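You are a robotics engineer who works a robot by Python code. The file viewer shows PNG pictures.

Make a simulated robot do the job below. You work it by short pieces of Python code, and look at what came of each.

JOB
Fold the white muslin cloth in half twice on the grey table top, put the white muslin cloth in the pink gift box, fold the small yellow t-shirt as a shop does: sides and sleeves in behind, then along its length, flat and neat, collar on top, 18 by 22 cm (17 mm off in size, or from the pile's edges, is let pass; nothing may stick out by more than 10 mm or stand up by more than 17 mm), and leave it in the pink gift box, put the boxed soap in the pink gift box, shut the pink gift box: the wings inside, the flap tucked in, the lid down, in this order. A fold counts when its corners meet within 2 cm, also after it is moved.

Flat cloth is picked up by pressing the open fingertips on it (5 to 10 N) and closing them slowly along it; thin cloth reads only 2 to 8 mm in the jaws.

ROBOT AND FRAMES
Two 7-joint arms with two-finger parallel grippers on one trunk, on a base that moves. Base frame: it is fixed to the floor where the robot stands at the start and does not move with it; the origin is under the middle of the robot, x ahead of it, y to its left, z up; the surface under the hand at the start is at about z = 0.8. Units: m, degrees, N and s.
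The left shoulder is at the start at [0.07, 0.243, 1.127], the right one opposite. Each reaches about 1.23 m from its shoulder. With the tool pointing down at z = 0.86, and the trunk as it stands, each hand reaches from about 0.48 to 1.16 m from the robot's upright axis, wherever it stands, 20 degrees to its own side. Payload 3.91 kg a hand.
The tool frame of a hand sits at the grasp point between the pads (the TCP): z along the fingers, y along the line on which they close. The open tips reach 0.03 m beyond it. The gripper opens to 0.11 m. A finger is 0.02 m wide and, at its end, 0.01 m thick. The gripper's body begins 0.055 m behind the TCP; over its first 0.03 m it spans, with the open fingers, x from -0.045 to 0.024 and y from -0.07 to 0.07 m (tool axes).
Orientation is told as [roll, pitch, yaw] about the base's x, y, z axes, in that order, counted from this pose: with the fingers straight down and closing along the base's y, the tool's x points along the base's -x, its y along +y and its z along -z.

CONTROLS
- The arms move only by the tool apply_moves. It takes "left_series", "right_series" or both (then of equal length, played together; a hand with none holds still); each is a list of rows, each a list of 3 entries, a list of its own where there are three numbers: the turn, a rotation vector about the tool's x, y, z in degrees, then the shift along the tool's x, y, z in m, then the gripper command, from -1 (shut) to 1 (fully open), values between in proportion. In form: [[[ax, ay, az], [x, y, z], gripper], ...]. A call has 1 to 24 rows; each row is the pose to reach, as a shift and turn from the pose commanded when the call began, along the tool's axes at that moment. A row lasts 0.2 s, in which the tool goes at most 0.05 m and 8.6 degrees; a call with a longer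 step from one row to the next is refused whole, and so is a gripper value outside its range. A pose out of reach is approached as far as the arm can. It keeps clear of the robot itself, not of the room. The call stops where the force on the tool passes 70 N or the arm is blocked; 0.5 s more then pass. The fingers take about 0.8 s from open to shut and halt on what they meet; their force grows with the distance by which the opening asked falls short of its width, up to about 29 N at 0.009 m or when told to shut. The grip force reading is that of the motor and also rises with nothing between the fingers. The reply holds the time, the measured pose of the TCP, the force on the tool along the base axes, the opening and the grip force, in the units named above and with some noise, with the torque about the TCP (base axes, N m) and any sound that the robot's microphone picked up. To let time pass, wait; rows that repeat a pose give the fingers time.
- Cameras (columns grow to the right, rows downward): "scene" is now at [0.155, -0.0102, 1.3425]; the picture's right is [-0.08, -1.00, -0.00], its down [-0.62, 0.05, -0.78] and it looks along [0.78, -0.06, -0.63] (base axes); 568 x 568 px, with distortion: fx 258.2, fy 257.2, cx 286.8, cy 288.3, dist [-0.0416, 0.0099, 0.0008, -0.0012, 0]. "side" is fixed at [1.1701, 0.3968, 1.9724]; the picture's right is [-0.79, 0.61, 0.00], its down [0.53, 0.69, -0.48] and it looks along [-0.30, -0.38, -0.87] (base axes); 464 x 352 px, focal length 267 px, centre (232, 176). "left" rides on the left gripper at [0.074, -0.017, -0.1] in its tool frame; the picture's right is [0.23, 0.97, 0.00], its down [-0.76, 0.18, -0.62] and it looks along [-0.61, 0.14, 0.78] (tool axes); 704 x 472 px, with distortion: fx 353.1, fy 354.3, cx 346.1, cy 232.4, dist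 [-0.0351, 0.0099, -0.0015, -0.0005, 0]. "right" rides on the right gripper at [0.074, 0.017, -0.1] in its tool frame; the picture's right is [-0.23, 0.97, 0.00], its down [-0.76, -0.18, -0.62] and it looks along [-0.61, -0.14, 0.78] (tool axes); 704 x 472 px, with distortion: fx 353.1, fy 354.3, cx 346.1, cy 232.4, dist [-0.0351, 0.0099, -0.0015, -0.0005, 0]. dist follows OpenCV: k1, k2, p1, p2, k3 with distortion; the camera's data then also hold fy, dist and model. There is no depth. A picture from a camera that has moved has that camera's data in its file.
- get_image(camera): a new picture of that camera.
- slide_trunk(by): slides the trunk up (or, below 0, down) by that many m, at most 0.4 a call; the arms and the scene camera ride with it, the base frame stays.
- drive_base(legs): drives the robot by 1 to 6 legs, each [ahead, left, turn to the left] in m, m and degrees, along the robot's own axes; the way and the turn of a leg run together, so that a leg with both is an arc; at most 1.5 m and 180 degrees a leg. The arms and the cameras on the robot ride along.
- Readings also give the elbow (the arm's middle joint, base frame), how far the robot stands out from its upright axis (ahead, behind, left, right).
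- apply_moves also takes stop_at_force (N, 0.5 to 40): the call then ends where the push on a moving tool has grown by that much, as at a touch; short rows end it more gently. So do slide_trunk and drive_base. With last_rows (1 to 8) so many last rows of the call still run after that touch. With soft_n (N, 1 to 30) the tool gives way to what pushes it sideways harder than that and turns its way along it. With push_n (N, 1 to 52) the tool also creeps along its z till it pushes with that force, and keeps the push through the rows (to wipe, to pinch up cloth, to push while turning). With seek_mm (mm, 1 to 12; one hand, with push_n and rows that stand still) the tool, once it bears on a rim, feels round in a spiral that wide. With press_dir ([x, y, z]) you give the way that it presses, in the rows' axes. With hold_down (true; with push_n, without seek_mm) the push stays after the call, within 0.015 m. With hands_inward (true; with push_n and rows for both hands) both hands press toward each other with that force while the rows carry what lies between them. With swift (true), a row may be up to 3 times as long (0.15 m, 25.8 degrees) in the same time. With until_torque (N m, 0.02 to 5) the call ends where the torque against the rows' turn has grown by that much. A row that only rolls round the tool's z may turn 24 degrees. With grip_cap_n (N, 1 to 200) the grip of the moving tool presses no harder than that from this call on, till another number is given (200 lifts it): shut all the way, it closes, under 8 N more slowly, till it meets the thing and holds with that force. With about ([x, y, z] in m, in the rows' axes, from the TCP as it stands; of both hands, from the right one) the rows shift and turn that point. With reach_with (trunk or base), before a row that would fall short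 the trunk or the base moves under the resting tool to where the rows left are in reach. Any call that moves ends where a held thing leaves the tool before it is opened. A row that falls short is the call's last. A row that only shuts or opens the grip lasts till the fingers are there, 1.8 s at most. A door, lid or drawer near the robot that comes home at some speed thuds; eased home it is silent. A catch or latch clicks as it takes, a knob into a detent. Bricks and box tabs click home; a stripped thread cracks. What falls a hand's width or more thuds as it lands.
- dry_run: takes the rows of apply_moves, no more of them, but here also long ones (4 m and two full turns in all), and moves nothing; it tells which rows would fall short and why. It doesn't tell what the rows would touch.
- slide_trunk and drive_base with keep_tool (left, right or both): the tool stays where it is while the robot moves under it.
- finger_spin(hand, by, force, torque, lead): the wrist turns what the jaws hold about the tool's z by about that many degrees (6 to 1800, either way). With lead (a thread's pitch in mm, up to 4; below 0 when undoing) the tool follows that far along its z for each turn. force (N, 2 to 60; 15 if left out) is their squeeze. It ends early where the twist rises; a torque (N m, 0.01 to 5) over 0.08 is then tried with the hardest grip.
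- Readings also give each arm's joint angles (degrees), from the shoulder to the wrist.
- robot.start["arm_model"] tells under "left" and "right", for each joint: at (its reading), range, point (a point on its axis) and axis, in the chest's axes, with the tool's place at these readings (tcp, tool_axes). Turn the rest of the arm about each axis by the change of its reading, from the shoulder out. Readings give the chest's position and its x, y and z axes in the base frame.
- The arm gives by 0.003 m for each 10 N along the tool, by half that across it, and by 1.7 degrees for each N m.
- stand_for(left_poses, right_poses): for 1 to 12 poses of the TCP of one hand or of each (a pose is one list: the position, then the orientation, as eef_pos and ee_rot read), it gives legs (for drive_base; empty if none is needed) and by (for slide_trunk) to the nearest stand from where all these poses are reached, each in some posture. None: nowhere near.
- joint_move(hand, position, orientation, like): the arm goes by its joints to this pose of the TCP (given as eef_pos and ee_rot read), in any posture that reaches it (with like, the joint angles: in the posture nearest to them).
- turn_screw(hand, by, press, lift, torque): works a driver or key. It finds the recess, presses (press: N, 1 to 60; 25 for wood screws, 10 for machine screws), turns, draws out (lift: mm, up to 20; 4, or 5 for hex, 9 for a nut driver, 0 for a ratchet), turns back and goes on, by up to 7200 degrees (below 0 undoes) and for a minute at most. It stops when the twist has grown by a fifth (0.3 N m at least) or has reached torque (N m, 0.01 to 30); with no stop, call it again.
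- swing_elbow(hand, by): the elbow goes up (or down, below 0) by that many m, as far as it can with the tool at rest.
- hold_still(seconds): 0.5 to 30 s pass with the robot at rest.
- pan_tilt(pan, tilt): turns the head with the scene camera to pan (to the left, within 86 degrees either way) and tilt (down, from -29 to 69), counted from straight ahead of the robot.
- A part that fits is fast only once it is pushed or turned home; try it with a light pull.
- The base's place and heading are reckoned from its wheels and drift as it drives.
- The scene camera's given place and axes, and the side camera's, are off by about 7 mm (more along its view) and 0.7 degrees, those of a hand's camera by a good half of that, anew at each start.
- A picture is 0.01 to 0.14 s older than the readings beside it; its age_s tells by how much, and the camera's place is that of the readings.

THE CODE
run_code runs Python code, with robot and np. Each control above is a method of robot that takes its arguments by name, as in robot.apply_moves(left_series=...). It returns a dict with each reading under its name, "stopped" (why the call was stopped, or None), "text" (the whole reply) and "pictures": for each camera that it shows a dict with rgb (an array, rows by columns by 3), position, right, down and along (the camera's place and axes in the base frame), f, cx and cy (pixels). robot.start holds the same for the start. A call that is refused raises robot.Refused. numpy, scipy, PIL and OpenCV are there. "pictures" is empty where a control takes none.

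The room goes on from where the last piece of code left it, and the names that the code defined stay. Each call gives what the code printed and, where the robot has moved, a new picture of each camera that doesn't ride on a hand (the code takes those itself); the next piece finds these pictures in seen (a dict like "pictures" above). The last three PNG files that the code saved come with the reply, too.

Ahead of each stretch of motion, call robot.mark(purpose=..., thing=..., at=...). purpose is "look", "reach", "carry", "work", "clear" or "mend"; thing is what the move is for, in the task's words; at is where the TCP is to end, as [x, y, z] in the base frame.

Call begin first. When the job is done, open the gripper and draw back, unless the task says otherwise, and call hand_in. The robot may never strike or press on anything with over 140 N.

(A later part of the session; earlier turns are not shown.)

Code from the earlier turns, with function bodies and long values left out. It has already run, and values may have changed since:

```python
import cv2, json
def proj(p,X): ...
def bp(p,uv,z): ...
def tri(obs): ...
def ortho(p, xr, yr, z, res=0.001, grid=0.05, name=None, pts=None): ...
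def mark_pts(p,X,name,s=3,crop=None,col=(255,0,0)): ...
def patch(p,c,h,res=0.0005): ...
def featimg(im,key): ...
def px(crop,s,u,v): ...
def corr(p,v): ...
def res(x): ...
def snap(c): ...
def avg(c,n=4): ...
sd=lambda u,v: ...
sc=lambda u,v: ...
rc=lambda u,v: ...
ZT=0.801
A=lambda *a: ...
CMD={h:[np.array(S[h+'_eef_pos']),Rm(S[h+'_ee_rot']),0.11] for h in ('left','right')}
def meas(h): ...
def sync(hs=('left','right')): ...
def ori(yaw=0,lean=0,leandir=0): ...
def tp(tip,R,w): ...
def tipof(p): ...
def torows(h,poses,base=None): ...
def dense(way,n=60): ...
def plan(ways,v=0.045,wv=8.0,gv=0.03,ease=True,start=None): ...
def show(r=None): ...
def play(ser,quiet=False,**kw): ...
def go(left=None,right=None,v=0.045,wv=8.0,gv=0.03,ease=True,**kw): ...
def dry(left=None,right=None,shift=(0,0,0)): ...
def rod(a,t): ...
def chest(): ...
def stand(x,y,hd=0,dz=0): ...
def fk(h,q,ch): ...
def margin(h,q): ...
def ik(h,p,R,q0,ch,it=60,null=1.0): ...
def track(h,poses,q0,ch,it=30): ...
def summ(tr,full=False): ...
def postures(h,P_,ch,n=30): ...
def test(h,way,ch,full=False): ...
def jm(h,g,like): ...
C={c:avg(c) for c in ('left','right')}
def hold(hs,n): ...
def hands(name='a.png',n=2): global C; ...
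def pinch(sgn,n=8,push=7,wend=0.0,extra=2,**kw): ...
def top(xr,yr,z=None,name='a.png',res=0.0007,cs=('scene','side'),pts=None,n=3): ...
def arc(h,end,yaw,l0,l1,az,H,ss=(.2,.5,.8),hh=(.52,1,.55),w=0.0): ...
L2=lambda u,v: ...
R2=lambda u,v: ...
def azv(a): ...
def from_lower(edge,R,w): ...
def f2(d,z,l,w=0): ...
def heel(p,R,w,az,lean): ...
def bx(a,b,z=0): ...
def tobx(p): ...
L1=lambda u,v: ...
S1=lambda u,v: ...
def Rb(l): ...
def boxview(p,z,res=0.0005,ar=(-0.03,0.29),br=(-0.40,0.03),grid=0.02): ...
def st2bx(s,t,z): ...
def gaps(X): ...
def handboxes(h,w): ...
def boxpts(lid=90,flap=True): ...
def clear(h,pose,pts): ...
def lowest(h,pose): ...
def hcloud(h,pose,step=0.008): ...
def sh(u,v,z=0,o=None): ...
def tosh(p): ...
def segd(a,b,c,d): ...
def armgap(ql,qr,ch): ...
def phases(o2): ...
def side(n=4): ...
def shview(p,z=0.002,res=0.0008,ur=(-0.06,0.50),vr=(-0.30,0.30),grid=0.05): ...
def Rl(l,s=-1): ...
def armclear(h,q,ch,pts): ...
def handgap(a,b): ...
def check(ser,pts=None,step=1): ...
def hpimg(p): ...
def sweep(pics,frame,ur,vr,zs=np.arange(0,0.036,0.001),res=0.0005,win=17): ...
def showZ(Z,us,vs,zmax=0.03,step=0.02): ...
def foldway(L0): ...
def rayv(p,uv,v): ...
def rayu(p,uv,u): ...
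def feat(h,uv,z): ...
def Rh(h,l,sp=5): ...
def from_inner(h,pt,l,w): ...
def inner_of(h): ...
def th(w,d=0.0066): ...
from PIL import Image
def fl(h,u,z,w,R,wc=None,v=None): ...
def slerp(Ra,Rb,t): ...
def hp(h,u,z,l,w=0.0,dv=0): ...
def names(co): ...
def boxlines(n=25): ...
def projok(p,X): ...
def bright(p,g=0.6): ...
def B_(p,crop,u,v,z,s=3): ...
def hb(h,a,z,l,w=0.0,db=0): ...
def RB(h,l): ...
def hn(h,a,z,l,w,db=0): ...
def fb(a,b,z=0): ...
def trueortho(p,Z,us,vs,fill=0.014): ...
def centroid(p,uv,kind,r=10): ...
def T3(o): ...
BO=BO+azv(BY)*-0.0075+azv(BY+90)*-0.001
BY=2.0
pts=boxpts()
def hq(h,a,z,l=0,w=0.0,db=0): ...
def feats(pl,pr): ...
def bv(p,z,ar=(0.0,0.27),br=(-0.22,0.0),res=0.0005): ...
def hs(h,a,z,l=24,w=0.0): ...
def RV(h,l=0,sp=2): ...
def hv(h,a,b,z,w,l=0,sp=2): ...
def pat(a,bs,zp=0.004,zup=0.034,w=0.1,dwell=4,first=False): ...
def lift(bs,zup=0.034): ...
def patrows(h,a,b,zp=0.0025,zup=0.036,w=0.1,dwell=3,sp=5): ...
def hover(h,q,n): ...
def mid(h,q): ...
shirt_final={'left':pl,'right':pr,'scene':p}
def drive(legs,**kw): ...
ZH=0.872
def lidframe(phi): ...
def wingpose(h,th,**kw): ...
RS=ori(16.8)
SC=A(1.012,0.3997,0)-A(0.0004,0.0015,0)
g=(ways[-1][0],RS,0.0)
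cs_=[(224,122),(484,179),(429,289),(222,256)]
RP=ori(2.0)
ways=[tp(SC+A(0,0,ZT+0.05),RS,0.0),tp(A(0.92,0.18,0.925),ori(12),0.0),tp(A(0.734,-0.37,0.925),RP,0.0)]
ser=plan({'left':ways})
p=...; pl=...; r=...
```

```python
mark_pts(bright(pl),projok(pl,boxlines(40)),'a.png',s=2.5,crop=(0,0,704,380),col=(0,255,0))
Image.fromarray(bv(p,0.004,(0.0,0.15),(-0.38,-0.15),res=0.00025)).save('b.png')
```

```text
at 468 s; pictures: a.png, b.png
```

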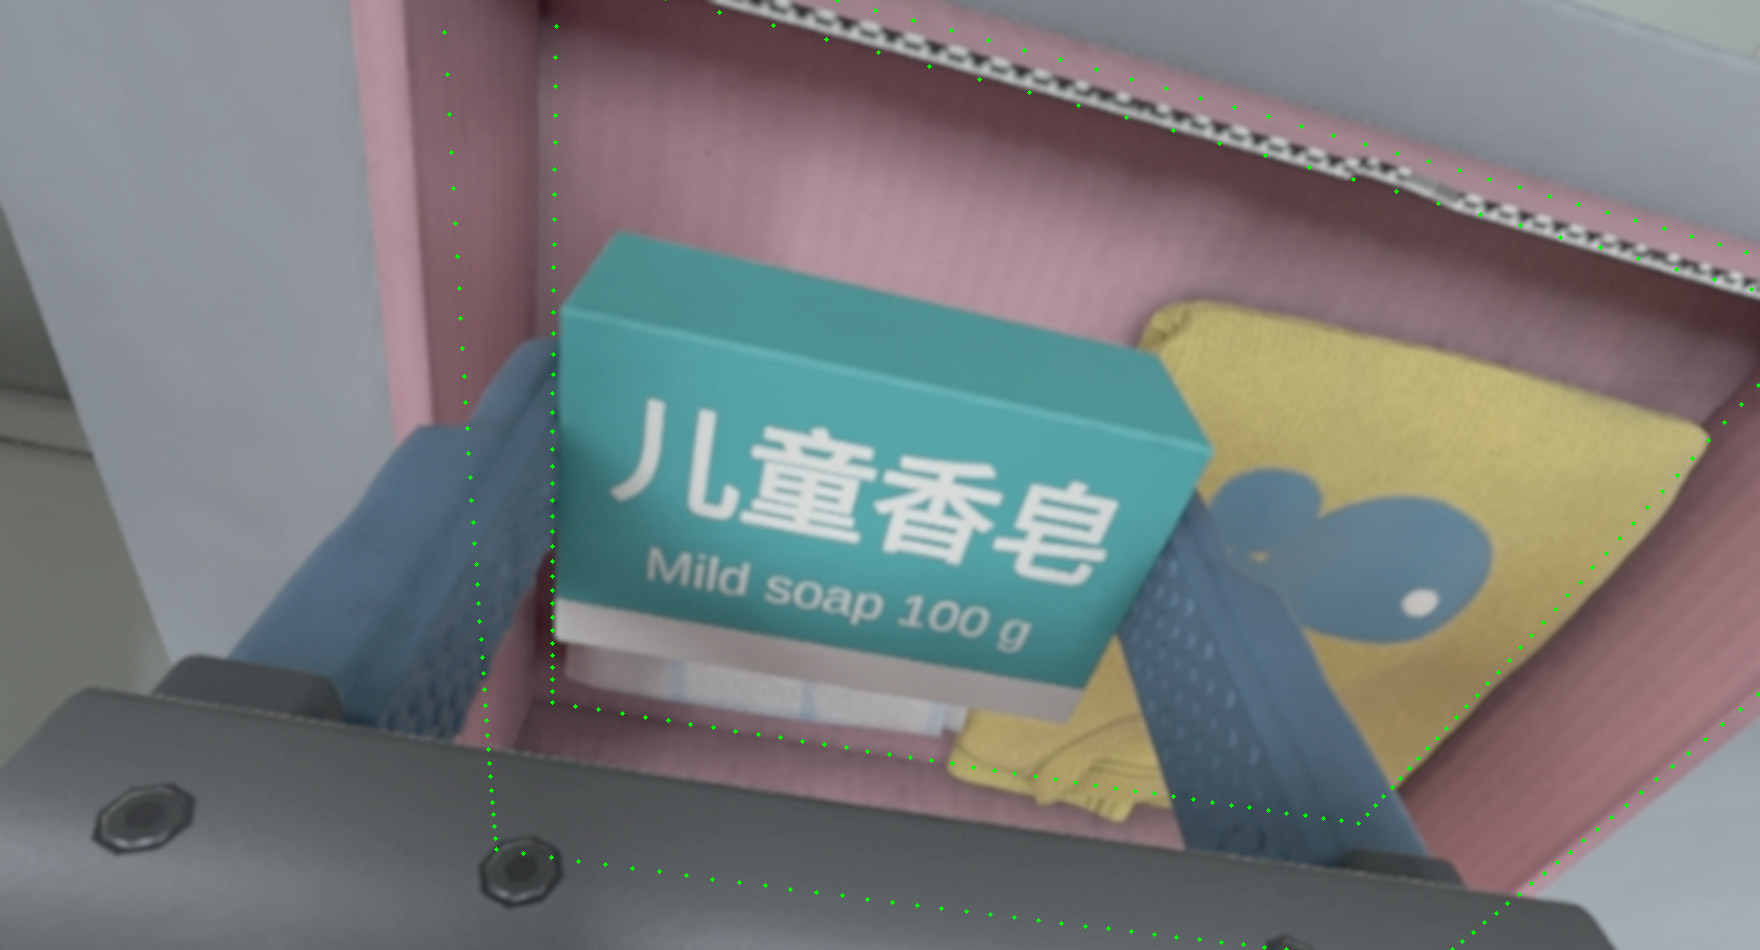

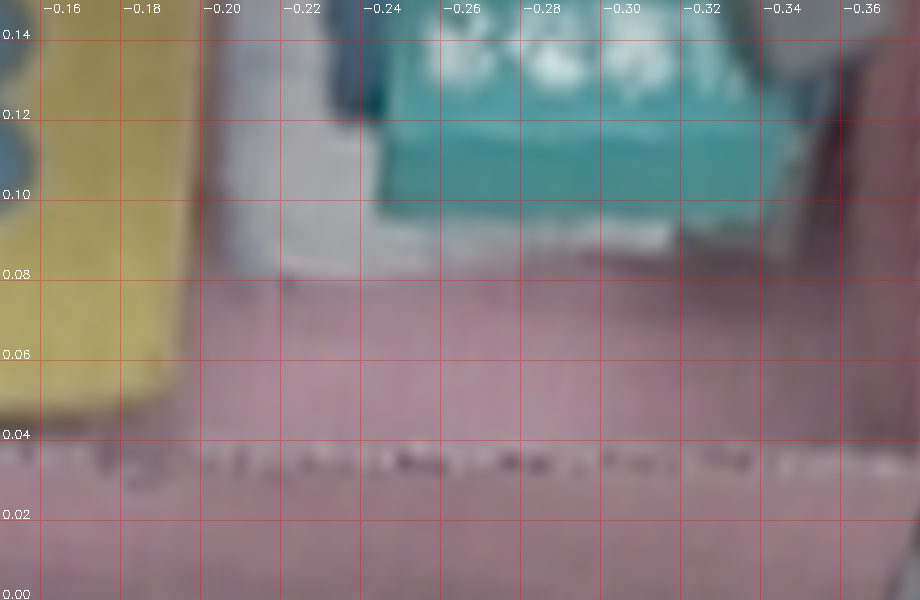

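```python
print('right inner top',B_(pl,(0,0),405,10,0.872,2.5),B_(pl,(0,0),432,420,0.872,2.5),'outer',B_(pl,(0,0),353,10,0.872,2.5))
print('right floor',B_(pl,(0,0),540,30,0.803,2.5),B_(pl,(0,0),535,330,0.803,2.5),B_(pl,(0,0),533,705,0.803,2.5))
print('front inner top',B_(pl,(0,0),715,3,0.872,2.5),B_(pl,(0,0),1220,141,0.872,2.5),B_(pl,(0,0),1750,297,0.872,2.5))
print('left inner top',B_(pl,(0,0),1750,690,0.872,2.5),B_(pl,(0,0),1520,885,0.872,2.5))
print('eye',B_(pl,(0,0),1421,602,0.803+0.0205,2.5))
Image.fromarray(np.hstack([bv(shirt_final['left'],0.004,(0.0,0.26),(-0.38,-0.15),res=0.0004),bv(shirt_final['scene'],0.004,(0.0,0.26),(-0.38,-0.15),res=0.0004)])).save('a.png')
```

```text
right inner top [ 0.0111 -0.3674  0.872 ] [ 0.0915 -0.3687  0.872 ] outer [ 0.013  -0.3762  0.872 ]
right floor [ 0.0213 -0.3647  0.803 ] [ 0.0987 -0.3661  0.803 ] [ 0.2595 -0.3684  0.803 ]
front inner top [-0.0011 -0.3155  0.872 ] [-3.000e-04 -2.221e-01  8.720e-01] [ 0.0014 -0.1006  0.872 ]
left inner top [ 0.0977 -0.0038  0.872 ] [ 0.1986 -0.0034  0.872 ]
eye [ 0.12   -0.0717  0.8235]
at 468 s; pictures: a.png
```

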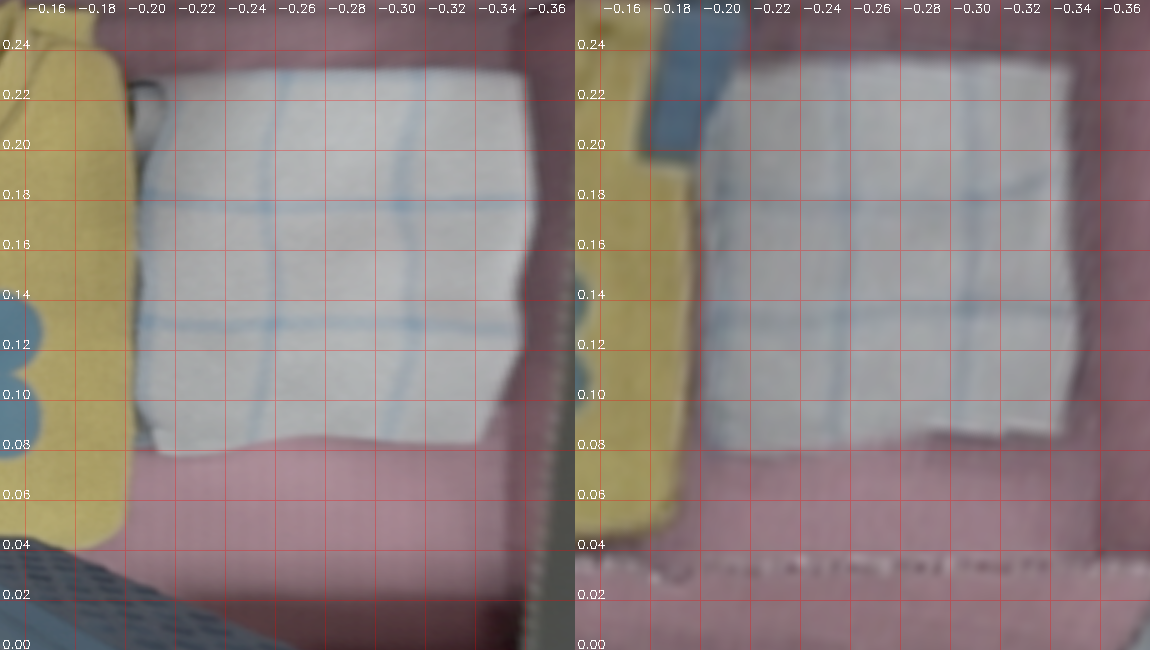

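```python
BO=BO+azv(BY)*0.004+azv(BY+90)*-0.004; BY=1.5; pts=boxpts()
RP=ori(BY)
def sp_(z,w=0.0): return tp(fb(0.0465,-0.287,z),RP,w)
print(tobx(tipof(CMD['left'])))
ways=[sp_(0.085),sp_(0.016)]
ser=plan({'left':ways},v=0.025)
check({'left':[(q[0],q[1],0.094) for q in ser['left']+[sp_(0.006)]]},pts)
robot.mark(purpose='carry',thing='boxed soap',at=list(map(float,sp_(0.006)[0])))
r=play(ser);f0=r['left_contact_force']
r=play({'left':[sp_(0.011),sp_(0.008),sp_(0.006),sp_(0.0055)]})
pl=avg('left',3);mark_pts(bright(pl),None,'a.png',s=2);
```

```text
[ 0.04816317 -0.27377356  0.92490009]
left maxerr 0.000 minmargin 24 qend [ 60.  19. -94.  97.  60. -80.  84.] low ('body', 0.093) box ('f-', 0.015) arm 0.109
rows 7 armgap 0.242 handgap 0.153
t 470.2 stopped None
left tip [ 0.7307 -0.8652  0.819 ] rot [-0.2, 0.1, 1.6] err [-0.1  0.2 -0. ] F [0.5, -0.2, -0.6] w 0.0848 gf 7.3 q [44.4, 17.5, -74.5, 98.6, 46.9, -94.2, 75.5]
right tip [ 0.7967 -1.0679  1.0897] rot [0.1, -75.0, 91.6] err [0.1 1.2 0.2] F [-0.8, -0.6, 0.5] w 0.0438 gf 0.1 q [32.2, 63.3, -42.1, 100.7, 141.0, -64.9, -85.7]
left joints allow a turn about the tool's z of: [260.0, -130.0]
t 471.1 stopped None
left tip [ 0.7308 -0.8654  0.8105] rot [-0.2, 0.0, 1.6] err [-0.  0.  2.] F [0.2, 1.0, 1.6] w 0.0848 gf 7.7 q [44.0, 17.4, -74.7, 97.9, 46.4, -93.5, 75.1]
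right tip [ 0.7965 -1.0677  1.09  ] rot [0.0, -75.0, 91.6] err [-0.2  1.4  0.5] F [-0.8, -0.6, 0.5] w 0.0438 gf 0.2 q [32.2, 63.3, -42.1, 100.7, 141.0, -64.9, -85.7]
left joints allow a turn about the tool's z of: [260.0, -130.0]
at 471 s; pictures: scene, side, a.png
```

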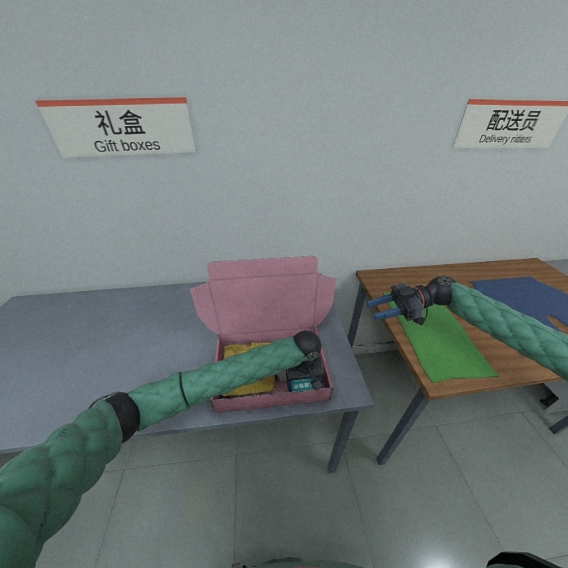

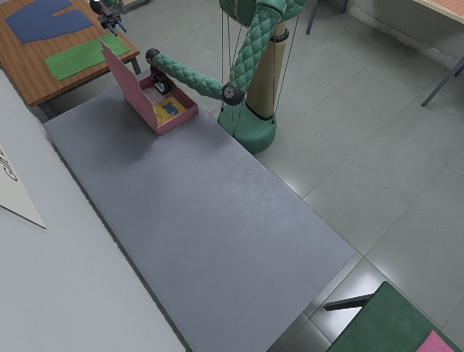

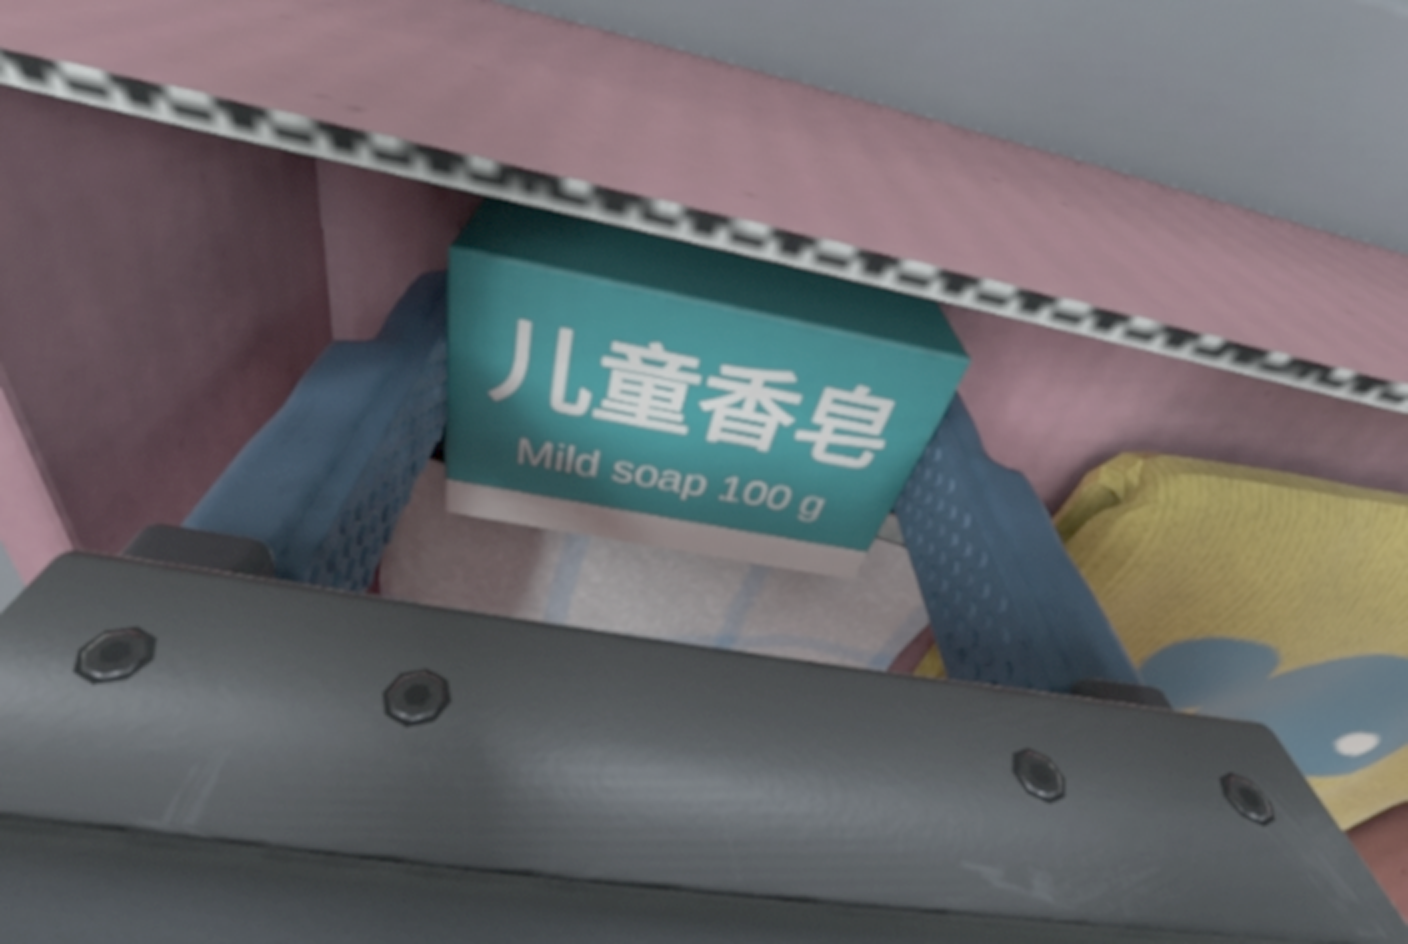

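```python
robot.mark(purpose='clear',thing='boxed soap',at=list(map(float,sp_(0.13)[0])))
r=play({'left':[sp_(0.007,0.099),sp_(0.007,0.099),sp_(0.018,0.099),sp_(0.045,0.099),sp_(0.085,0.099),tp(fb(0.05,-0.275,0.125),RP,0.09),tp(fb(0.055,-0.255,0.145),RP,0.08)]},grip_cap_n=200)
hands('c.png',5);pl,pr=C['left'],C['right'];p=avg('scene',6)
mark_pts(bright(pl),None,'a.png',s=2,crop=(0,0,704,360))
mark_pts(p,None,'b.png',s=9,crop=(180,245,345,420));
```

```text
t 473.6 stopped None
left tip [ 0.7381 -0.8316  0.948 ] rot [-0.2, -0.1, 1.6] err [-0.5  1.6 -0. ] F [0.7, -0.5, 0.6] w 0.08 gf 0.0 q [52.3, 21.6, -72.2, 108.3, 56.7, -101.4, 79.9]
right tip [ 0.7969 -1.0674  1.0899] rot [0.0, -75.0, 91.6] err [0.2 1.7 0.4] F [-1.0, -0.9, 0.4] w 0.0438 gf 0.1 q [32.2, 63.4, -42.1, 100.8, 141.1, -64.9, -85.7]
left joints allow a turn about the tool's z of: [260.0, -100.0]
at 474 s; pictures: scene, side, c.png, a.png, b.png
```

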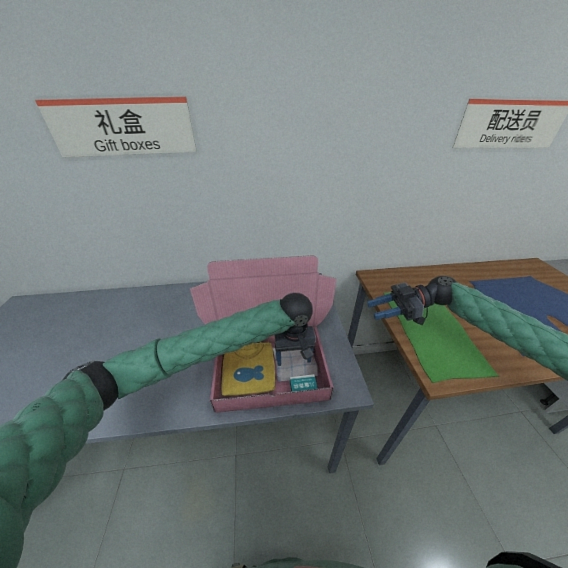

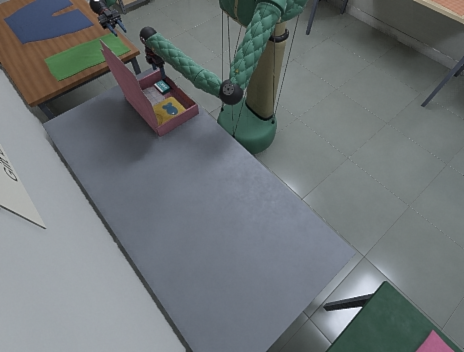

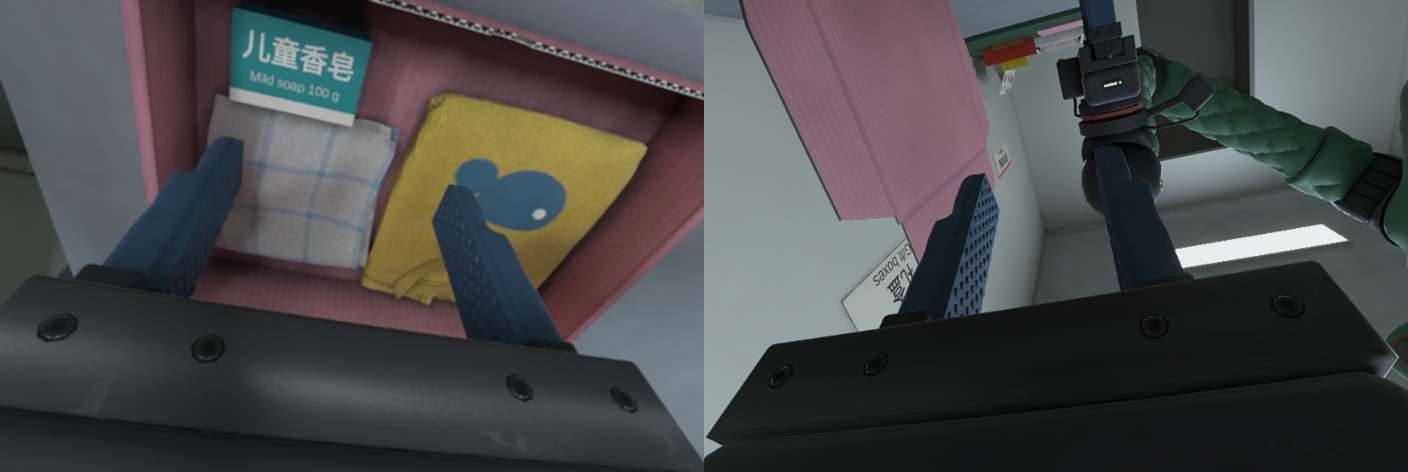

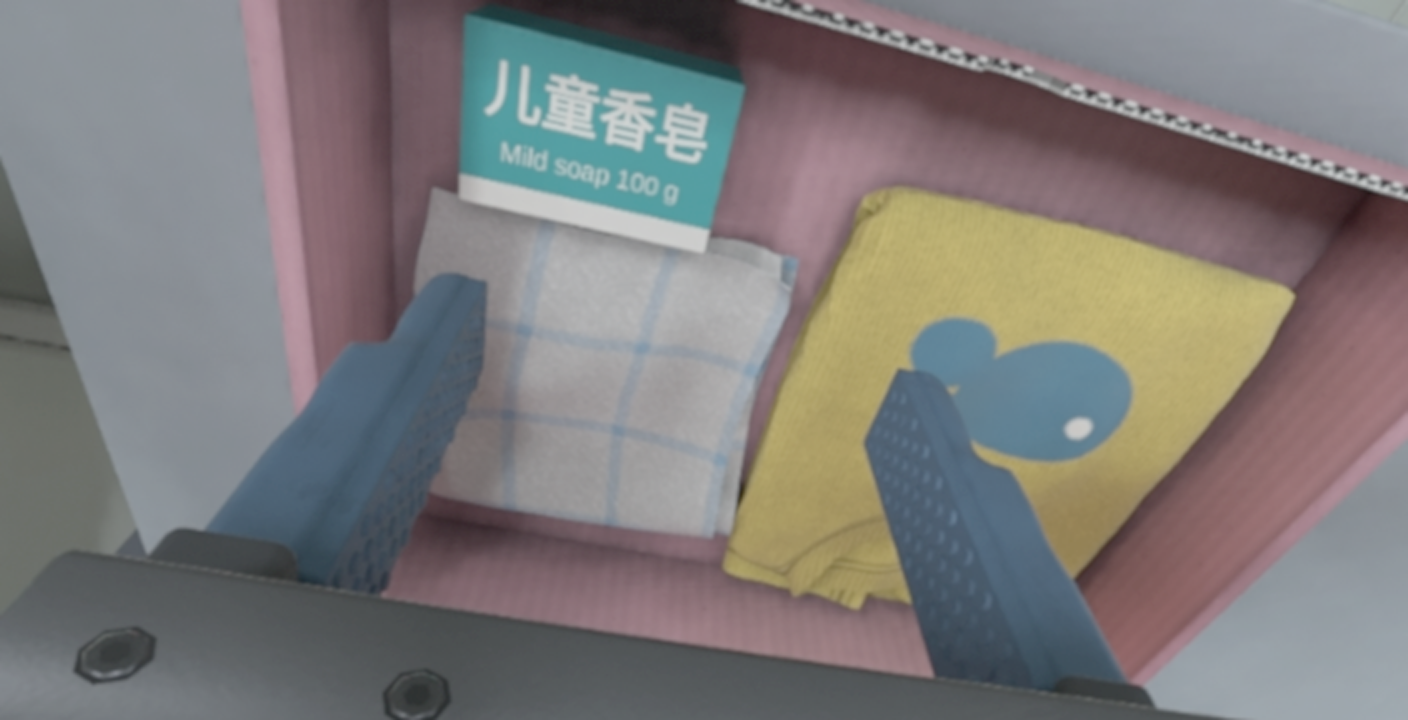

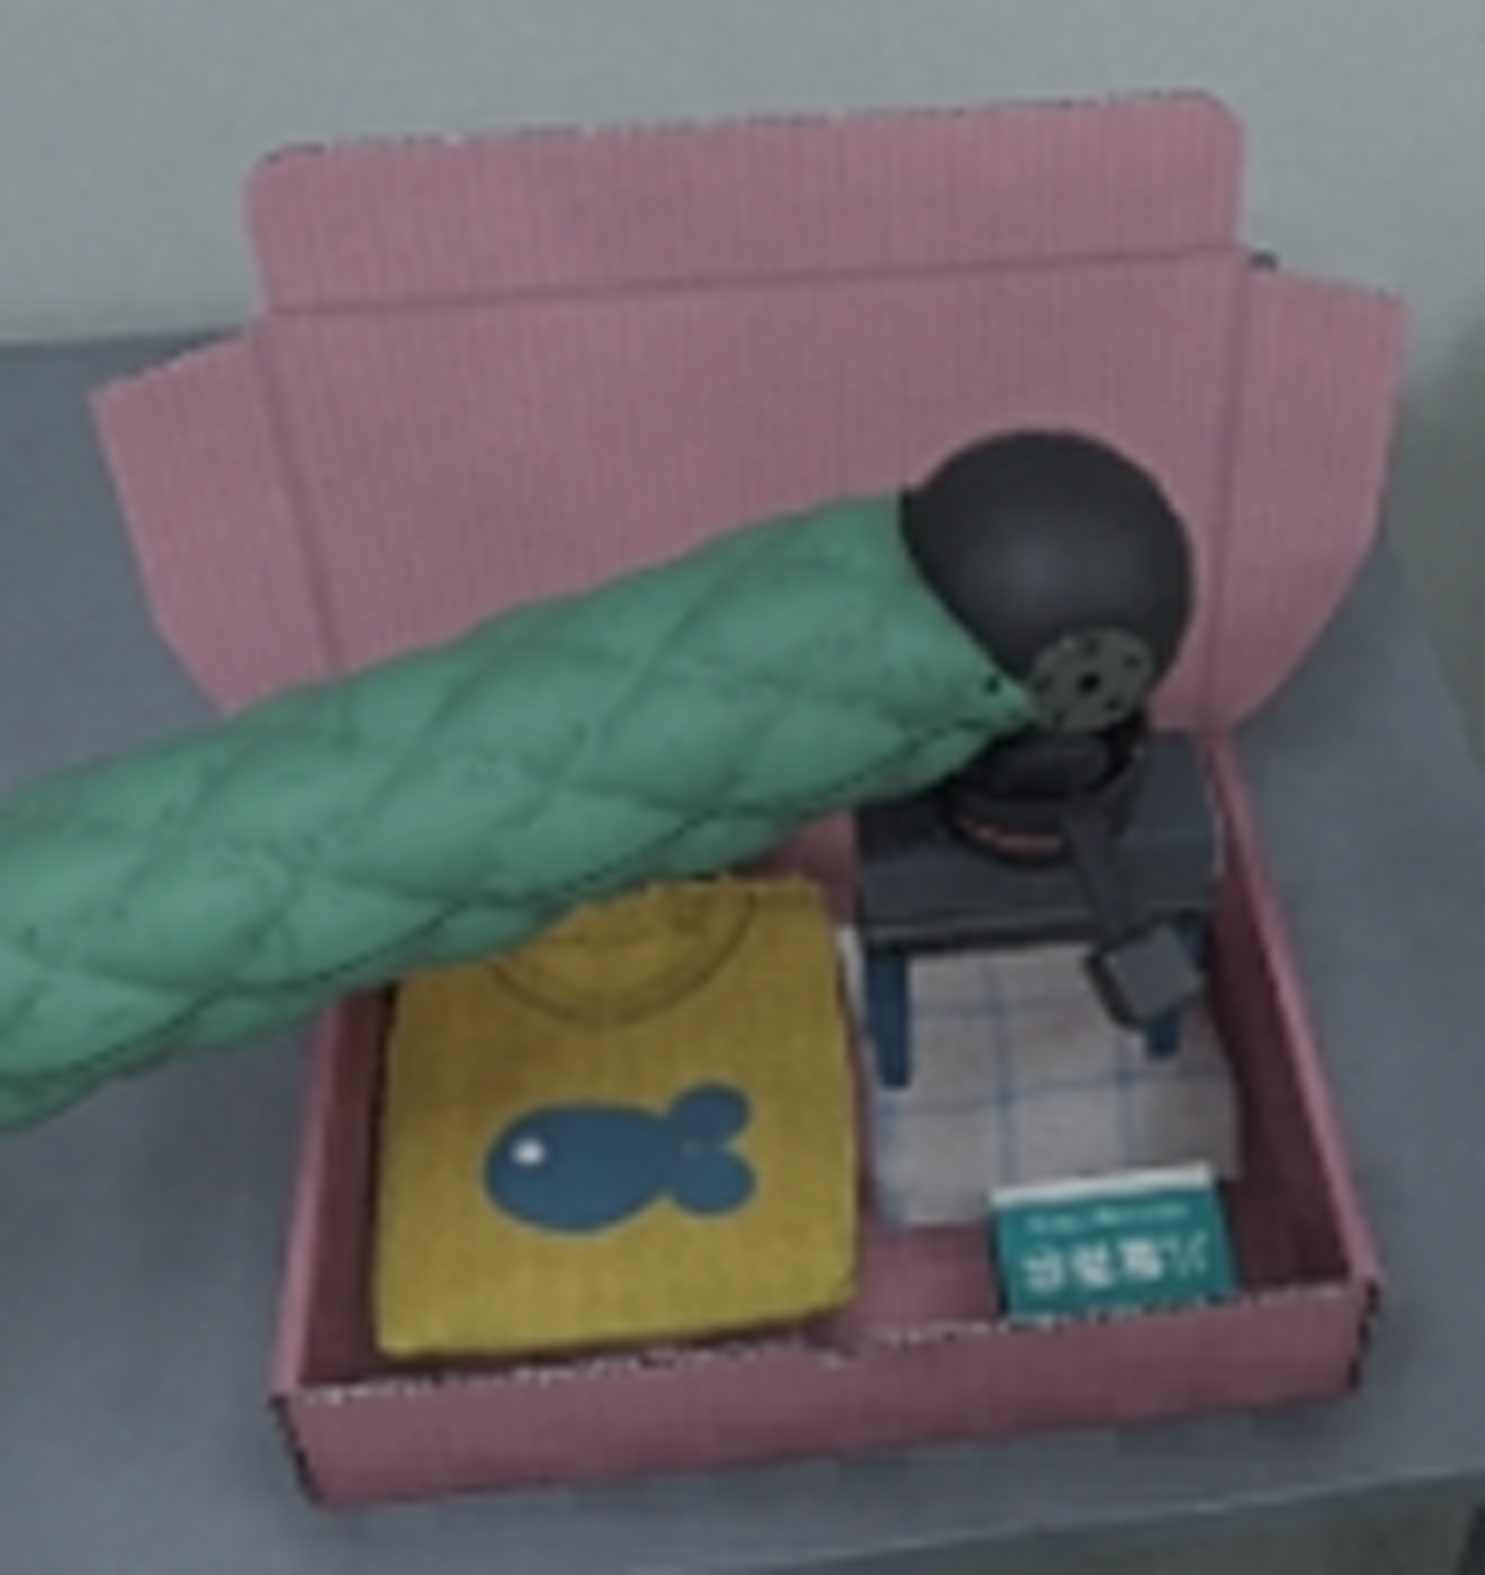

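```python
def TB(o):
    X,e=tri(o);b=tobx(X);return np.round(b,4),e
cs=(180,245)
print('R wing top corner',TB([(p,px(cs,9,1408,303)),(pr,(841-704,219))]))
print('R wing top inner',TB([(p,px(cs,9,1255,272)),(pr,(894-704,218))]))
print('R wing kink',TB([(p,px(cs,9,1375,545)),(pr,(746-704,20))]))
print('L wing top corner',TB([(p,px(cs,9,90,398)),(pr,(989-704,121))]))
def planeview(p,a,br=(-0.45,0.09),zr=(0.85,1.22),res=0.0005):
    bs=np.arange(br[1],br[0],-res);zs=np.arange(zr[1],zr[0],-res);B,Z_=np.meshgrid(bs,zs)
    X=bx(a,0,0)+B[...,None]*azv(BY+90)+Z_[...,None]*A(0,0,1)
    uv=proj(p,X).astype(np.float32);im=cv2.remap(bright(p)['rgb'],uv[...,0],uv[...,1],cv2.INTER_CUBIC).copy()
    for b in np.arange(-0.44,0.09,0.02):
        j=int((br[1]-b)/res);cv2.line(im,(j,0),(j,im.shape[0]),(0,255,0),1) if abs(round(b/0.02))%2==0 else None;cv2.putText(im,'%.2f'%b,(j-15,12),0,0.35,(0,0,0),1)
    for z in np.arange(0.872,1.22,0.04):
        i=int((zr[1]-z)/res);cv2.line(im,(0,i),(im.shape[1],i),(0,255,0),1);cv2.putText(im,'%.2f'%(z-0.872),(0,i-2),0,0.4,(0,0,0),1)
    return im
ps_=seen['scene']
Image.fromarray(planeview(p,0.259)).save('a.png')
Image.fromarray(planeview(pr,0.259)).save('b.png')
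mark_pts(bright(pr),None,'c.png',s=3,crop=(0,0,330,330));
```

```text
R wing top corner (array([ 0.2562, -0.4224,  1.1044]), [0.0008, 0.0008])
R wing top inner (array([ 0.2551, -0.3628,  1.1261]), [0.0024, 0.0024])
R wing kink (array([ 0.2553, -0.4229,  0.984 ]), [0.0016, 0.0016])
L wing top corner (array([0.2581, 0.0597, 1.0982]), [0.0029, 0.0029])
at 474 s; pictures: a.png, b.png, c.png
```

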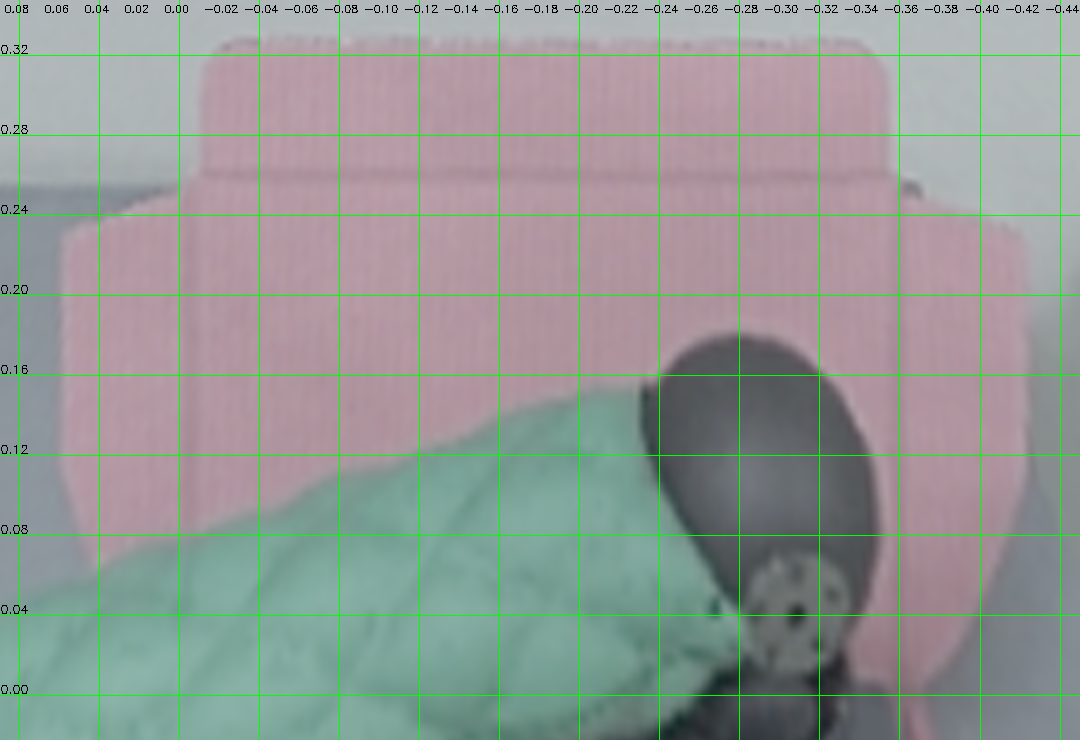

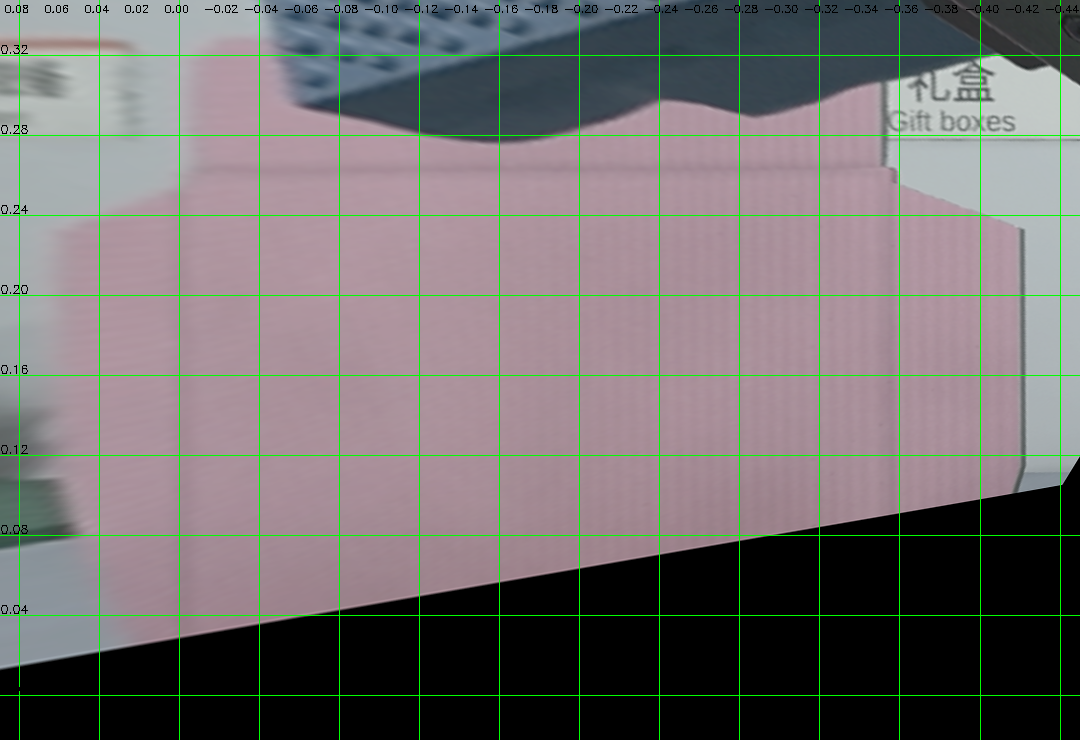

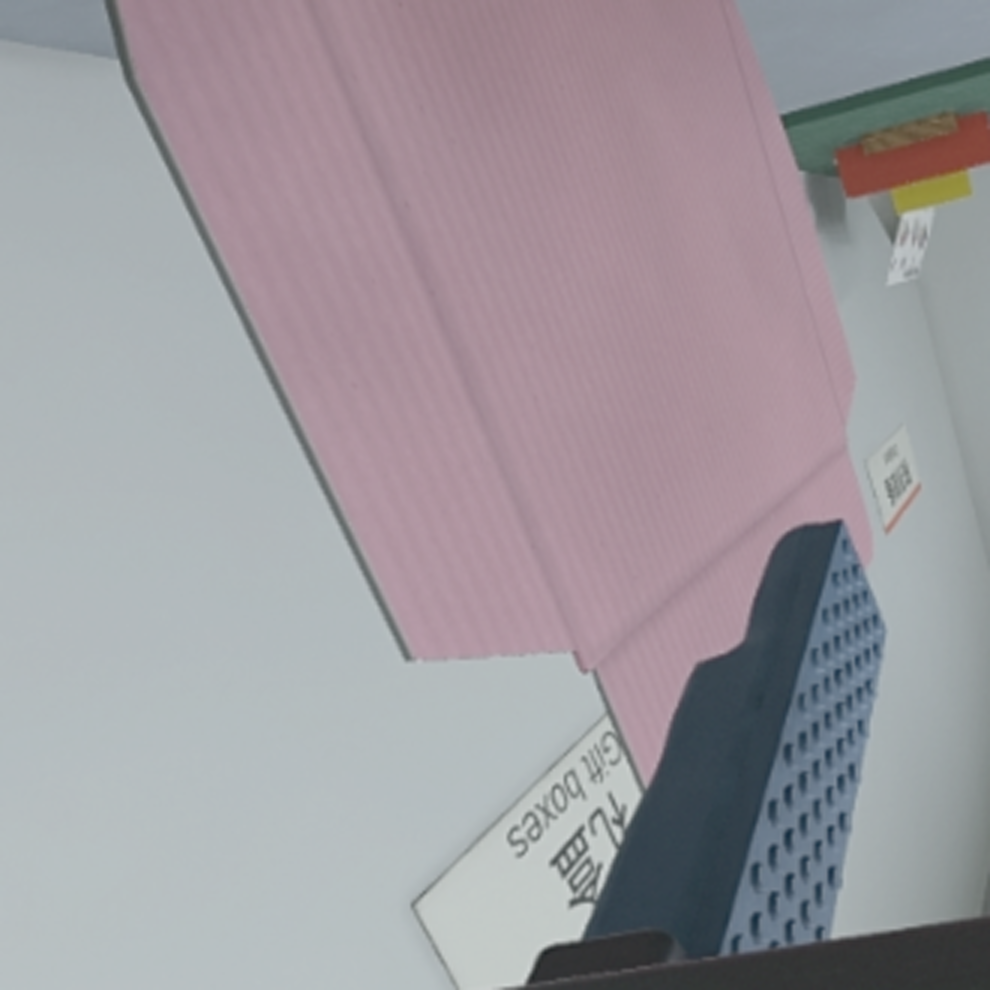

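```python
CB={'left':-0.003,'right':-0.359}; AH=0.2585; LF=0.26
def flappose(h,th,r=0.03,b=-0.17,phi=90,w=0.006,off=0.0):
    el,en=lidframe(phi);t=np.radians(th);d=el*np.cos(t)+en*np.sin(t);nn=-el*np.sin(t)+en*np.cos(t)
    z=-d;x=azv(BY+90)*(1 if h=='left' else -1)
    R=np.column_stack([x,np.cross(z,x),z])
    return tp(bx(AH,b,ZH)+el*LF+d*r+nn*off,R,w)
def boxpts2(phi=90,fl=0,wl=0,wr=0,parts=('tray','lid','flap','wl','wr')):
    P_=[]
    if 'tray' in parts: P_.append(boxpts(lid=None))
    el,en=lidframe(phi);eb=azv(BY+90);o=bx(AH,0,ZH)
    if 'lid' in parts: P_.append(np.array([o+el*l+eb*b for l in np.arange(0,LF+1e-3,0.0065) for b in np.arange(-0.359,-0.002,0.008)]))
    if 'flap' in parts:
        d=el*np.cos(np.radians(fl))+en*np.sin(np.radians(fl));P_.append(np.array([o+el*LF+d*r+eb*b for r in np.arange(0,0.067,0.006) for b in np.arange(-0.354,-0.009,0.008)]))
    for k,h,th in (('wl','left',wl),('wr','right',wr)):
        if k in parts:
            d=eb*(1 if h=='left' else -1)*np.cos(np.radians(th))+en*np.sin(np.radians(th))
            P_.append(np.array([o+eb*CB[h]+el*l+d*r for l in np.arange(0.004,0.254,0.006) for r in np.linspace(0,np.interp(l,[0.004,0.04,0.115,0.232,0.254],[0.014,0.036,0.063,0.063,0.0]),8)]))
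    return np.vstack(P_)
pts=boxpts2()
pre_=flappose('left',0,r=0.10,w=0.04)
ways=[tp(fb(0.12,-0.2,0.33),slerp(CMD['left'][1],pre_[1],0.55),0.06),tp(fb(0.2,-0.175,0.435),slerp(CMD['left'][1],pre_[1],0.9),0.045),pre_]
ser=plan({'left':ways});T=check(ser,pts);print(dry(left=ser['left']))
ch=chest();q=T['left'][-1][0]
d=[flappose('left',t) for t in range(0,146,5)]
tr=track('left',d,q,ch)
for t,x,ps in zip(range(0,146,5),tr,d):
    if t%15==0 or t>120: print(t,x[0].round(0),round(x[1],4),round(x[2]),x[3].round(2),clear('left',ps,boxpts2(parts=('tray','lid','wl','wr'))),round(armclear('left',x[0],ch,boxpts2(parts=('tray','lid','wl','wr'))),3))
print(dry(left=[pre_]+[flappose('left',t) for t in range(0,141,10)]))
```

```text
left maxerr 0.000 minmargin 24 qend [ 98.  26. -96.  89.  98. -88. -25.] low ('body', 0.2525) box ('f+', 0.0383) arm 0.133
rows 13 armgap 0.277 handgap 0.169
every row is in reach
0 [ 93.  26. -97.  89.  93. -85. -25.] 0.0 30 [ 0.68 -0.31  1.42] ('f+', 0.0301) 0.195
15 [ 92.  29. -96.  99.  77. -81. -16.] 0.0 34 [ 0.67 -0.29  1.41] ('f-', 0.0301) 0.195
30 [ 90.  31. -95. 107.  58. -80.  -8.] 0.0 35 [ 0.67 -0.27  1.39] ('f+', 0.0301) 0.195
45 [ 85.  33. -94. 114.  38. -82.  -1.] 0.0 30 [ 0.66 -0.26  1.35] ('f-', 0.0301) 0.195
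60 [ 77.  33. -92. 117.  16. -86.   1.] 0.0 27 [ 0.65 -0.25  1.29] ('f+', 0.0301) 0.195
75 [ 62.  33. -83. 118.  -9. -86.  -5.] 0.0 26 [ 0.61 -0.26  1.18] ('f+', 0.0301) 0.195
90 [ 45.  30. -69. 115. -35. -77. -11.] 0.0 29 [ 0.54 -0.28  1.06] ('f-', 0.03) 0.182
105 [ 33.  26. -61. 110. -59. -65.  -7.] 0.0 34 [ 0.47 -0.31  0.99] ('f-', 0.0252) 0.122
120 [ 29.  23. -58. 103. -83. -61.   8.] 0.0 41 [ 0.45 -0.33  0.96] ('f-', 0.0186) 0.071
125 [ 30.  23. -58. 100. -90. -62.  13.] 0.0 44 [ 0.45 -0.33  0.96] ('f-', 0.0163) 0.056
130 [ 31.  23. -60.  97. -96. -64.  18.] 0.0 46 [ 0.46 -0.34  0.97] ('f-', 0.0135) 0.044
135 [  32.   22.  -61.   94. -101.  -67.   23.] 0.0 45 [ 0.47 -0.34  0.97] ('f-', 0.0106) 0.034
140 [  34.   22.  -63.   90. -105.  -71.   26.] 0.0 44 [ 0.48 -0.34  0.98] ('f-', 0.0078) 0.027
145 [  36.   22.  -65.   87. -109.  -75.   30.] 0.0 40 [ 0.5  -0.35  0.99] ('f-', 0.005) 0.024
every row is in reach
at 474 s; pictures: scene, side
```

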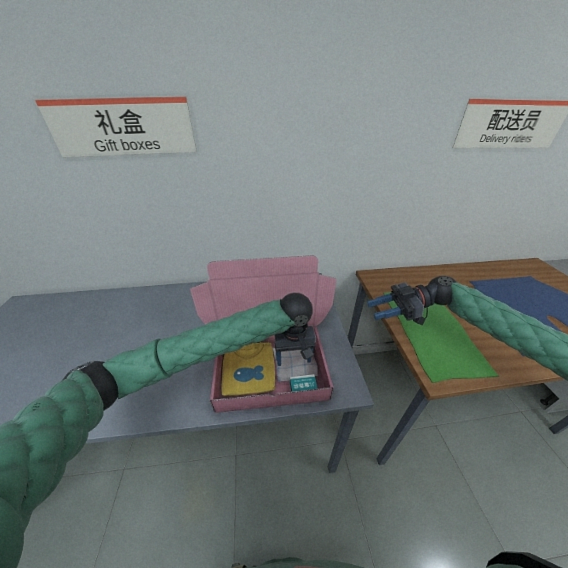

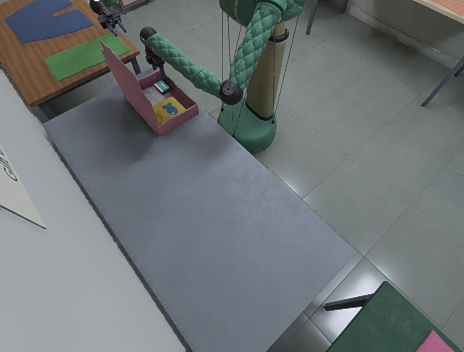

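```python
preR=wingpose('right',0,r=0.105,l=0.15,w=0.04)
waysR=[tp(A(0.85,-1.075,1.06),preR[1],0.042),tp(A(0.92,-1.06,1.03),preR[1],0.04),preR]
ser=plan({'left':ways,'right':waysR});T=check(ser,pts)
robot.mark(purpose='reach',thing='flap of the pink gift box',at=list(map(float,flappose('left',0)[0])))
r=play(ser)
hands('c.png',4);pl,pr=C['left'],C['right'];p=avg('scene',4)
def lidlines(phi=90,fl=0,wl=0,wr=0):
    el,en=lidframe(phi);eb=azv(BY+90);o=bx(AH,0,ZH);X=[]
    d=el*np.cos(np.radians(fl))+en*np.sin(np.radians(fl))
    for b in np.arange(-0.354,-0.009,0.0172): X+=[o+el*LF+eb*b,o+el*LF+d*0.066+eb*b]
    for r_ in np.arange(0,0.066,0.011): X+=[o+el*LF+d*r_+eb*-0.354,o+el*LF+d*r_+eb*-0.01]
    for h,th in (('left',wl),('right',wr)):
        d=eb*(1 if h=='left' else -1)*np.cos(np.radians(th))+en*np.sin(np.radians(th))
        for l in np.arange(0.004,0.254,0.012): X+=[o+eb*CB[h]+el*l,o+eb*CB[h]+el*l+d*np.interp(l,[0.004,0.04,0.115,0.232,0.254],[0.014,0.036,0.063,0.063,0.0])]
    return np.array(X)
mark_pts(bright(pl),projok(pl,lidlines()),'a.png',s=2,col=(0,255,0));mark_pts(bright(pr),projok(pr,lidlines()),'b.png',s=2,col=(0,255,0));
```

```text
left maxerr 0.000 minmargin 24 qend [ 98.  26. -96.  89.  98. -88. -25.] low ('body', 0.2525) box ('f+', 0.0383) arm 0.133
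right maxerr 0.000 minmargin 28 qend [ 34.  34. -22.  74. 114. -86. -81.] low ('cam', 0.1588) box ('f+', 0.0442) arm 0.2
rows 13 armgap 0.279 handgap 0.17
t 477.7 stopped None
left tip [ 0.9388 -0.7422  1.2327] rot [-0.1, 0.0, -88.5] err [-0.8  0.6  0.7] F [0.4, -0.8, 0.5] w 0.0392 gf 0.2 q [84.5, 26.1, -75.4, 91.4, 84.8, -101.9, -23.7]
right tip [ 0.9471 -1.0355  1.0224] rot [0.2, -75.1, 91.5] err [-0.2  1.2  0.3] F [-1.2, -0.8, 0.8] w 0.0408 gf 0.1 q [43.3, 46.1, -47.1, 76.4, 134.3, -73.3, -88.4]
left joints allow a turn about the tool's z of: [140.0, -200.0] | right joints allow a turn about the tool's z of: [270.0, -90.0]
at 478 s; pictures: scene, side, c.png, a.png, b.png
```

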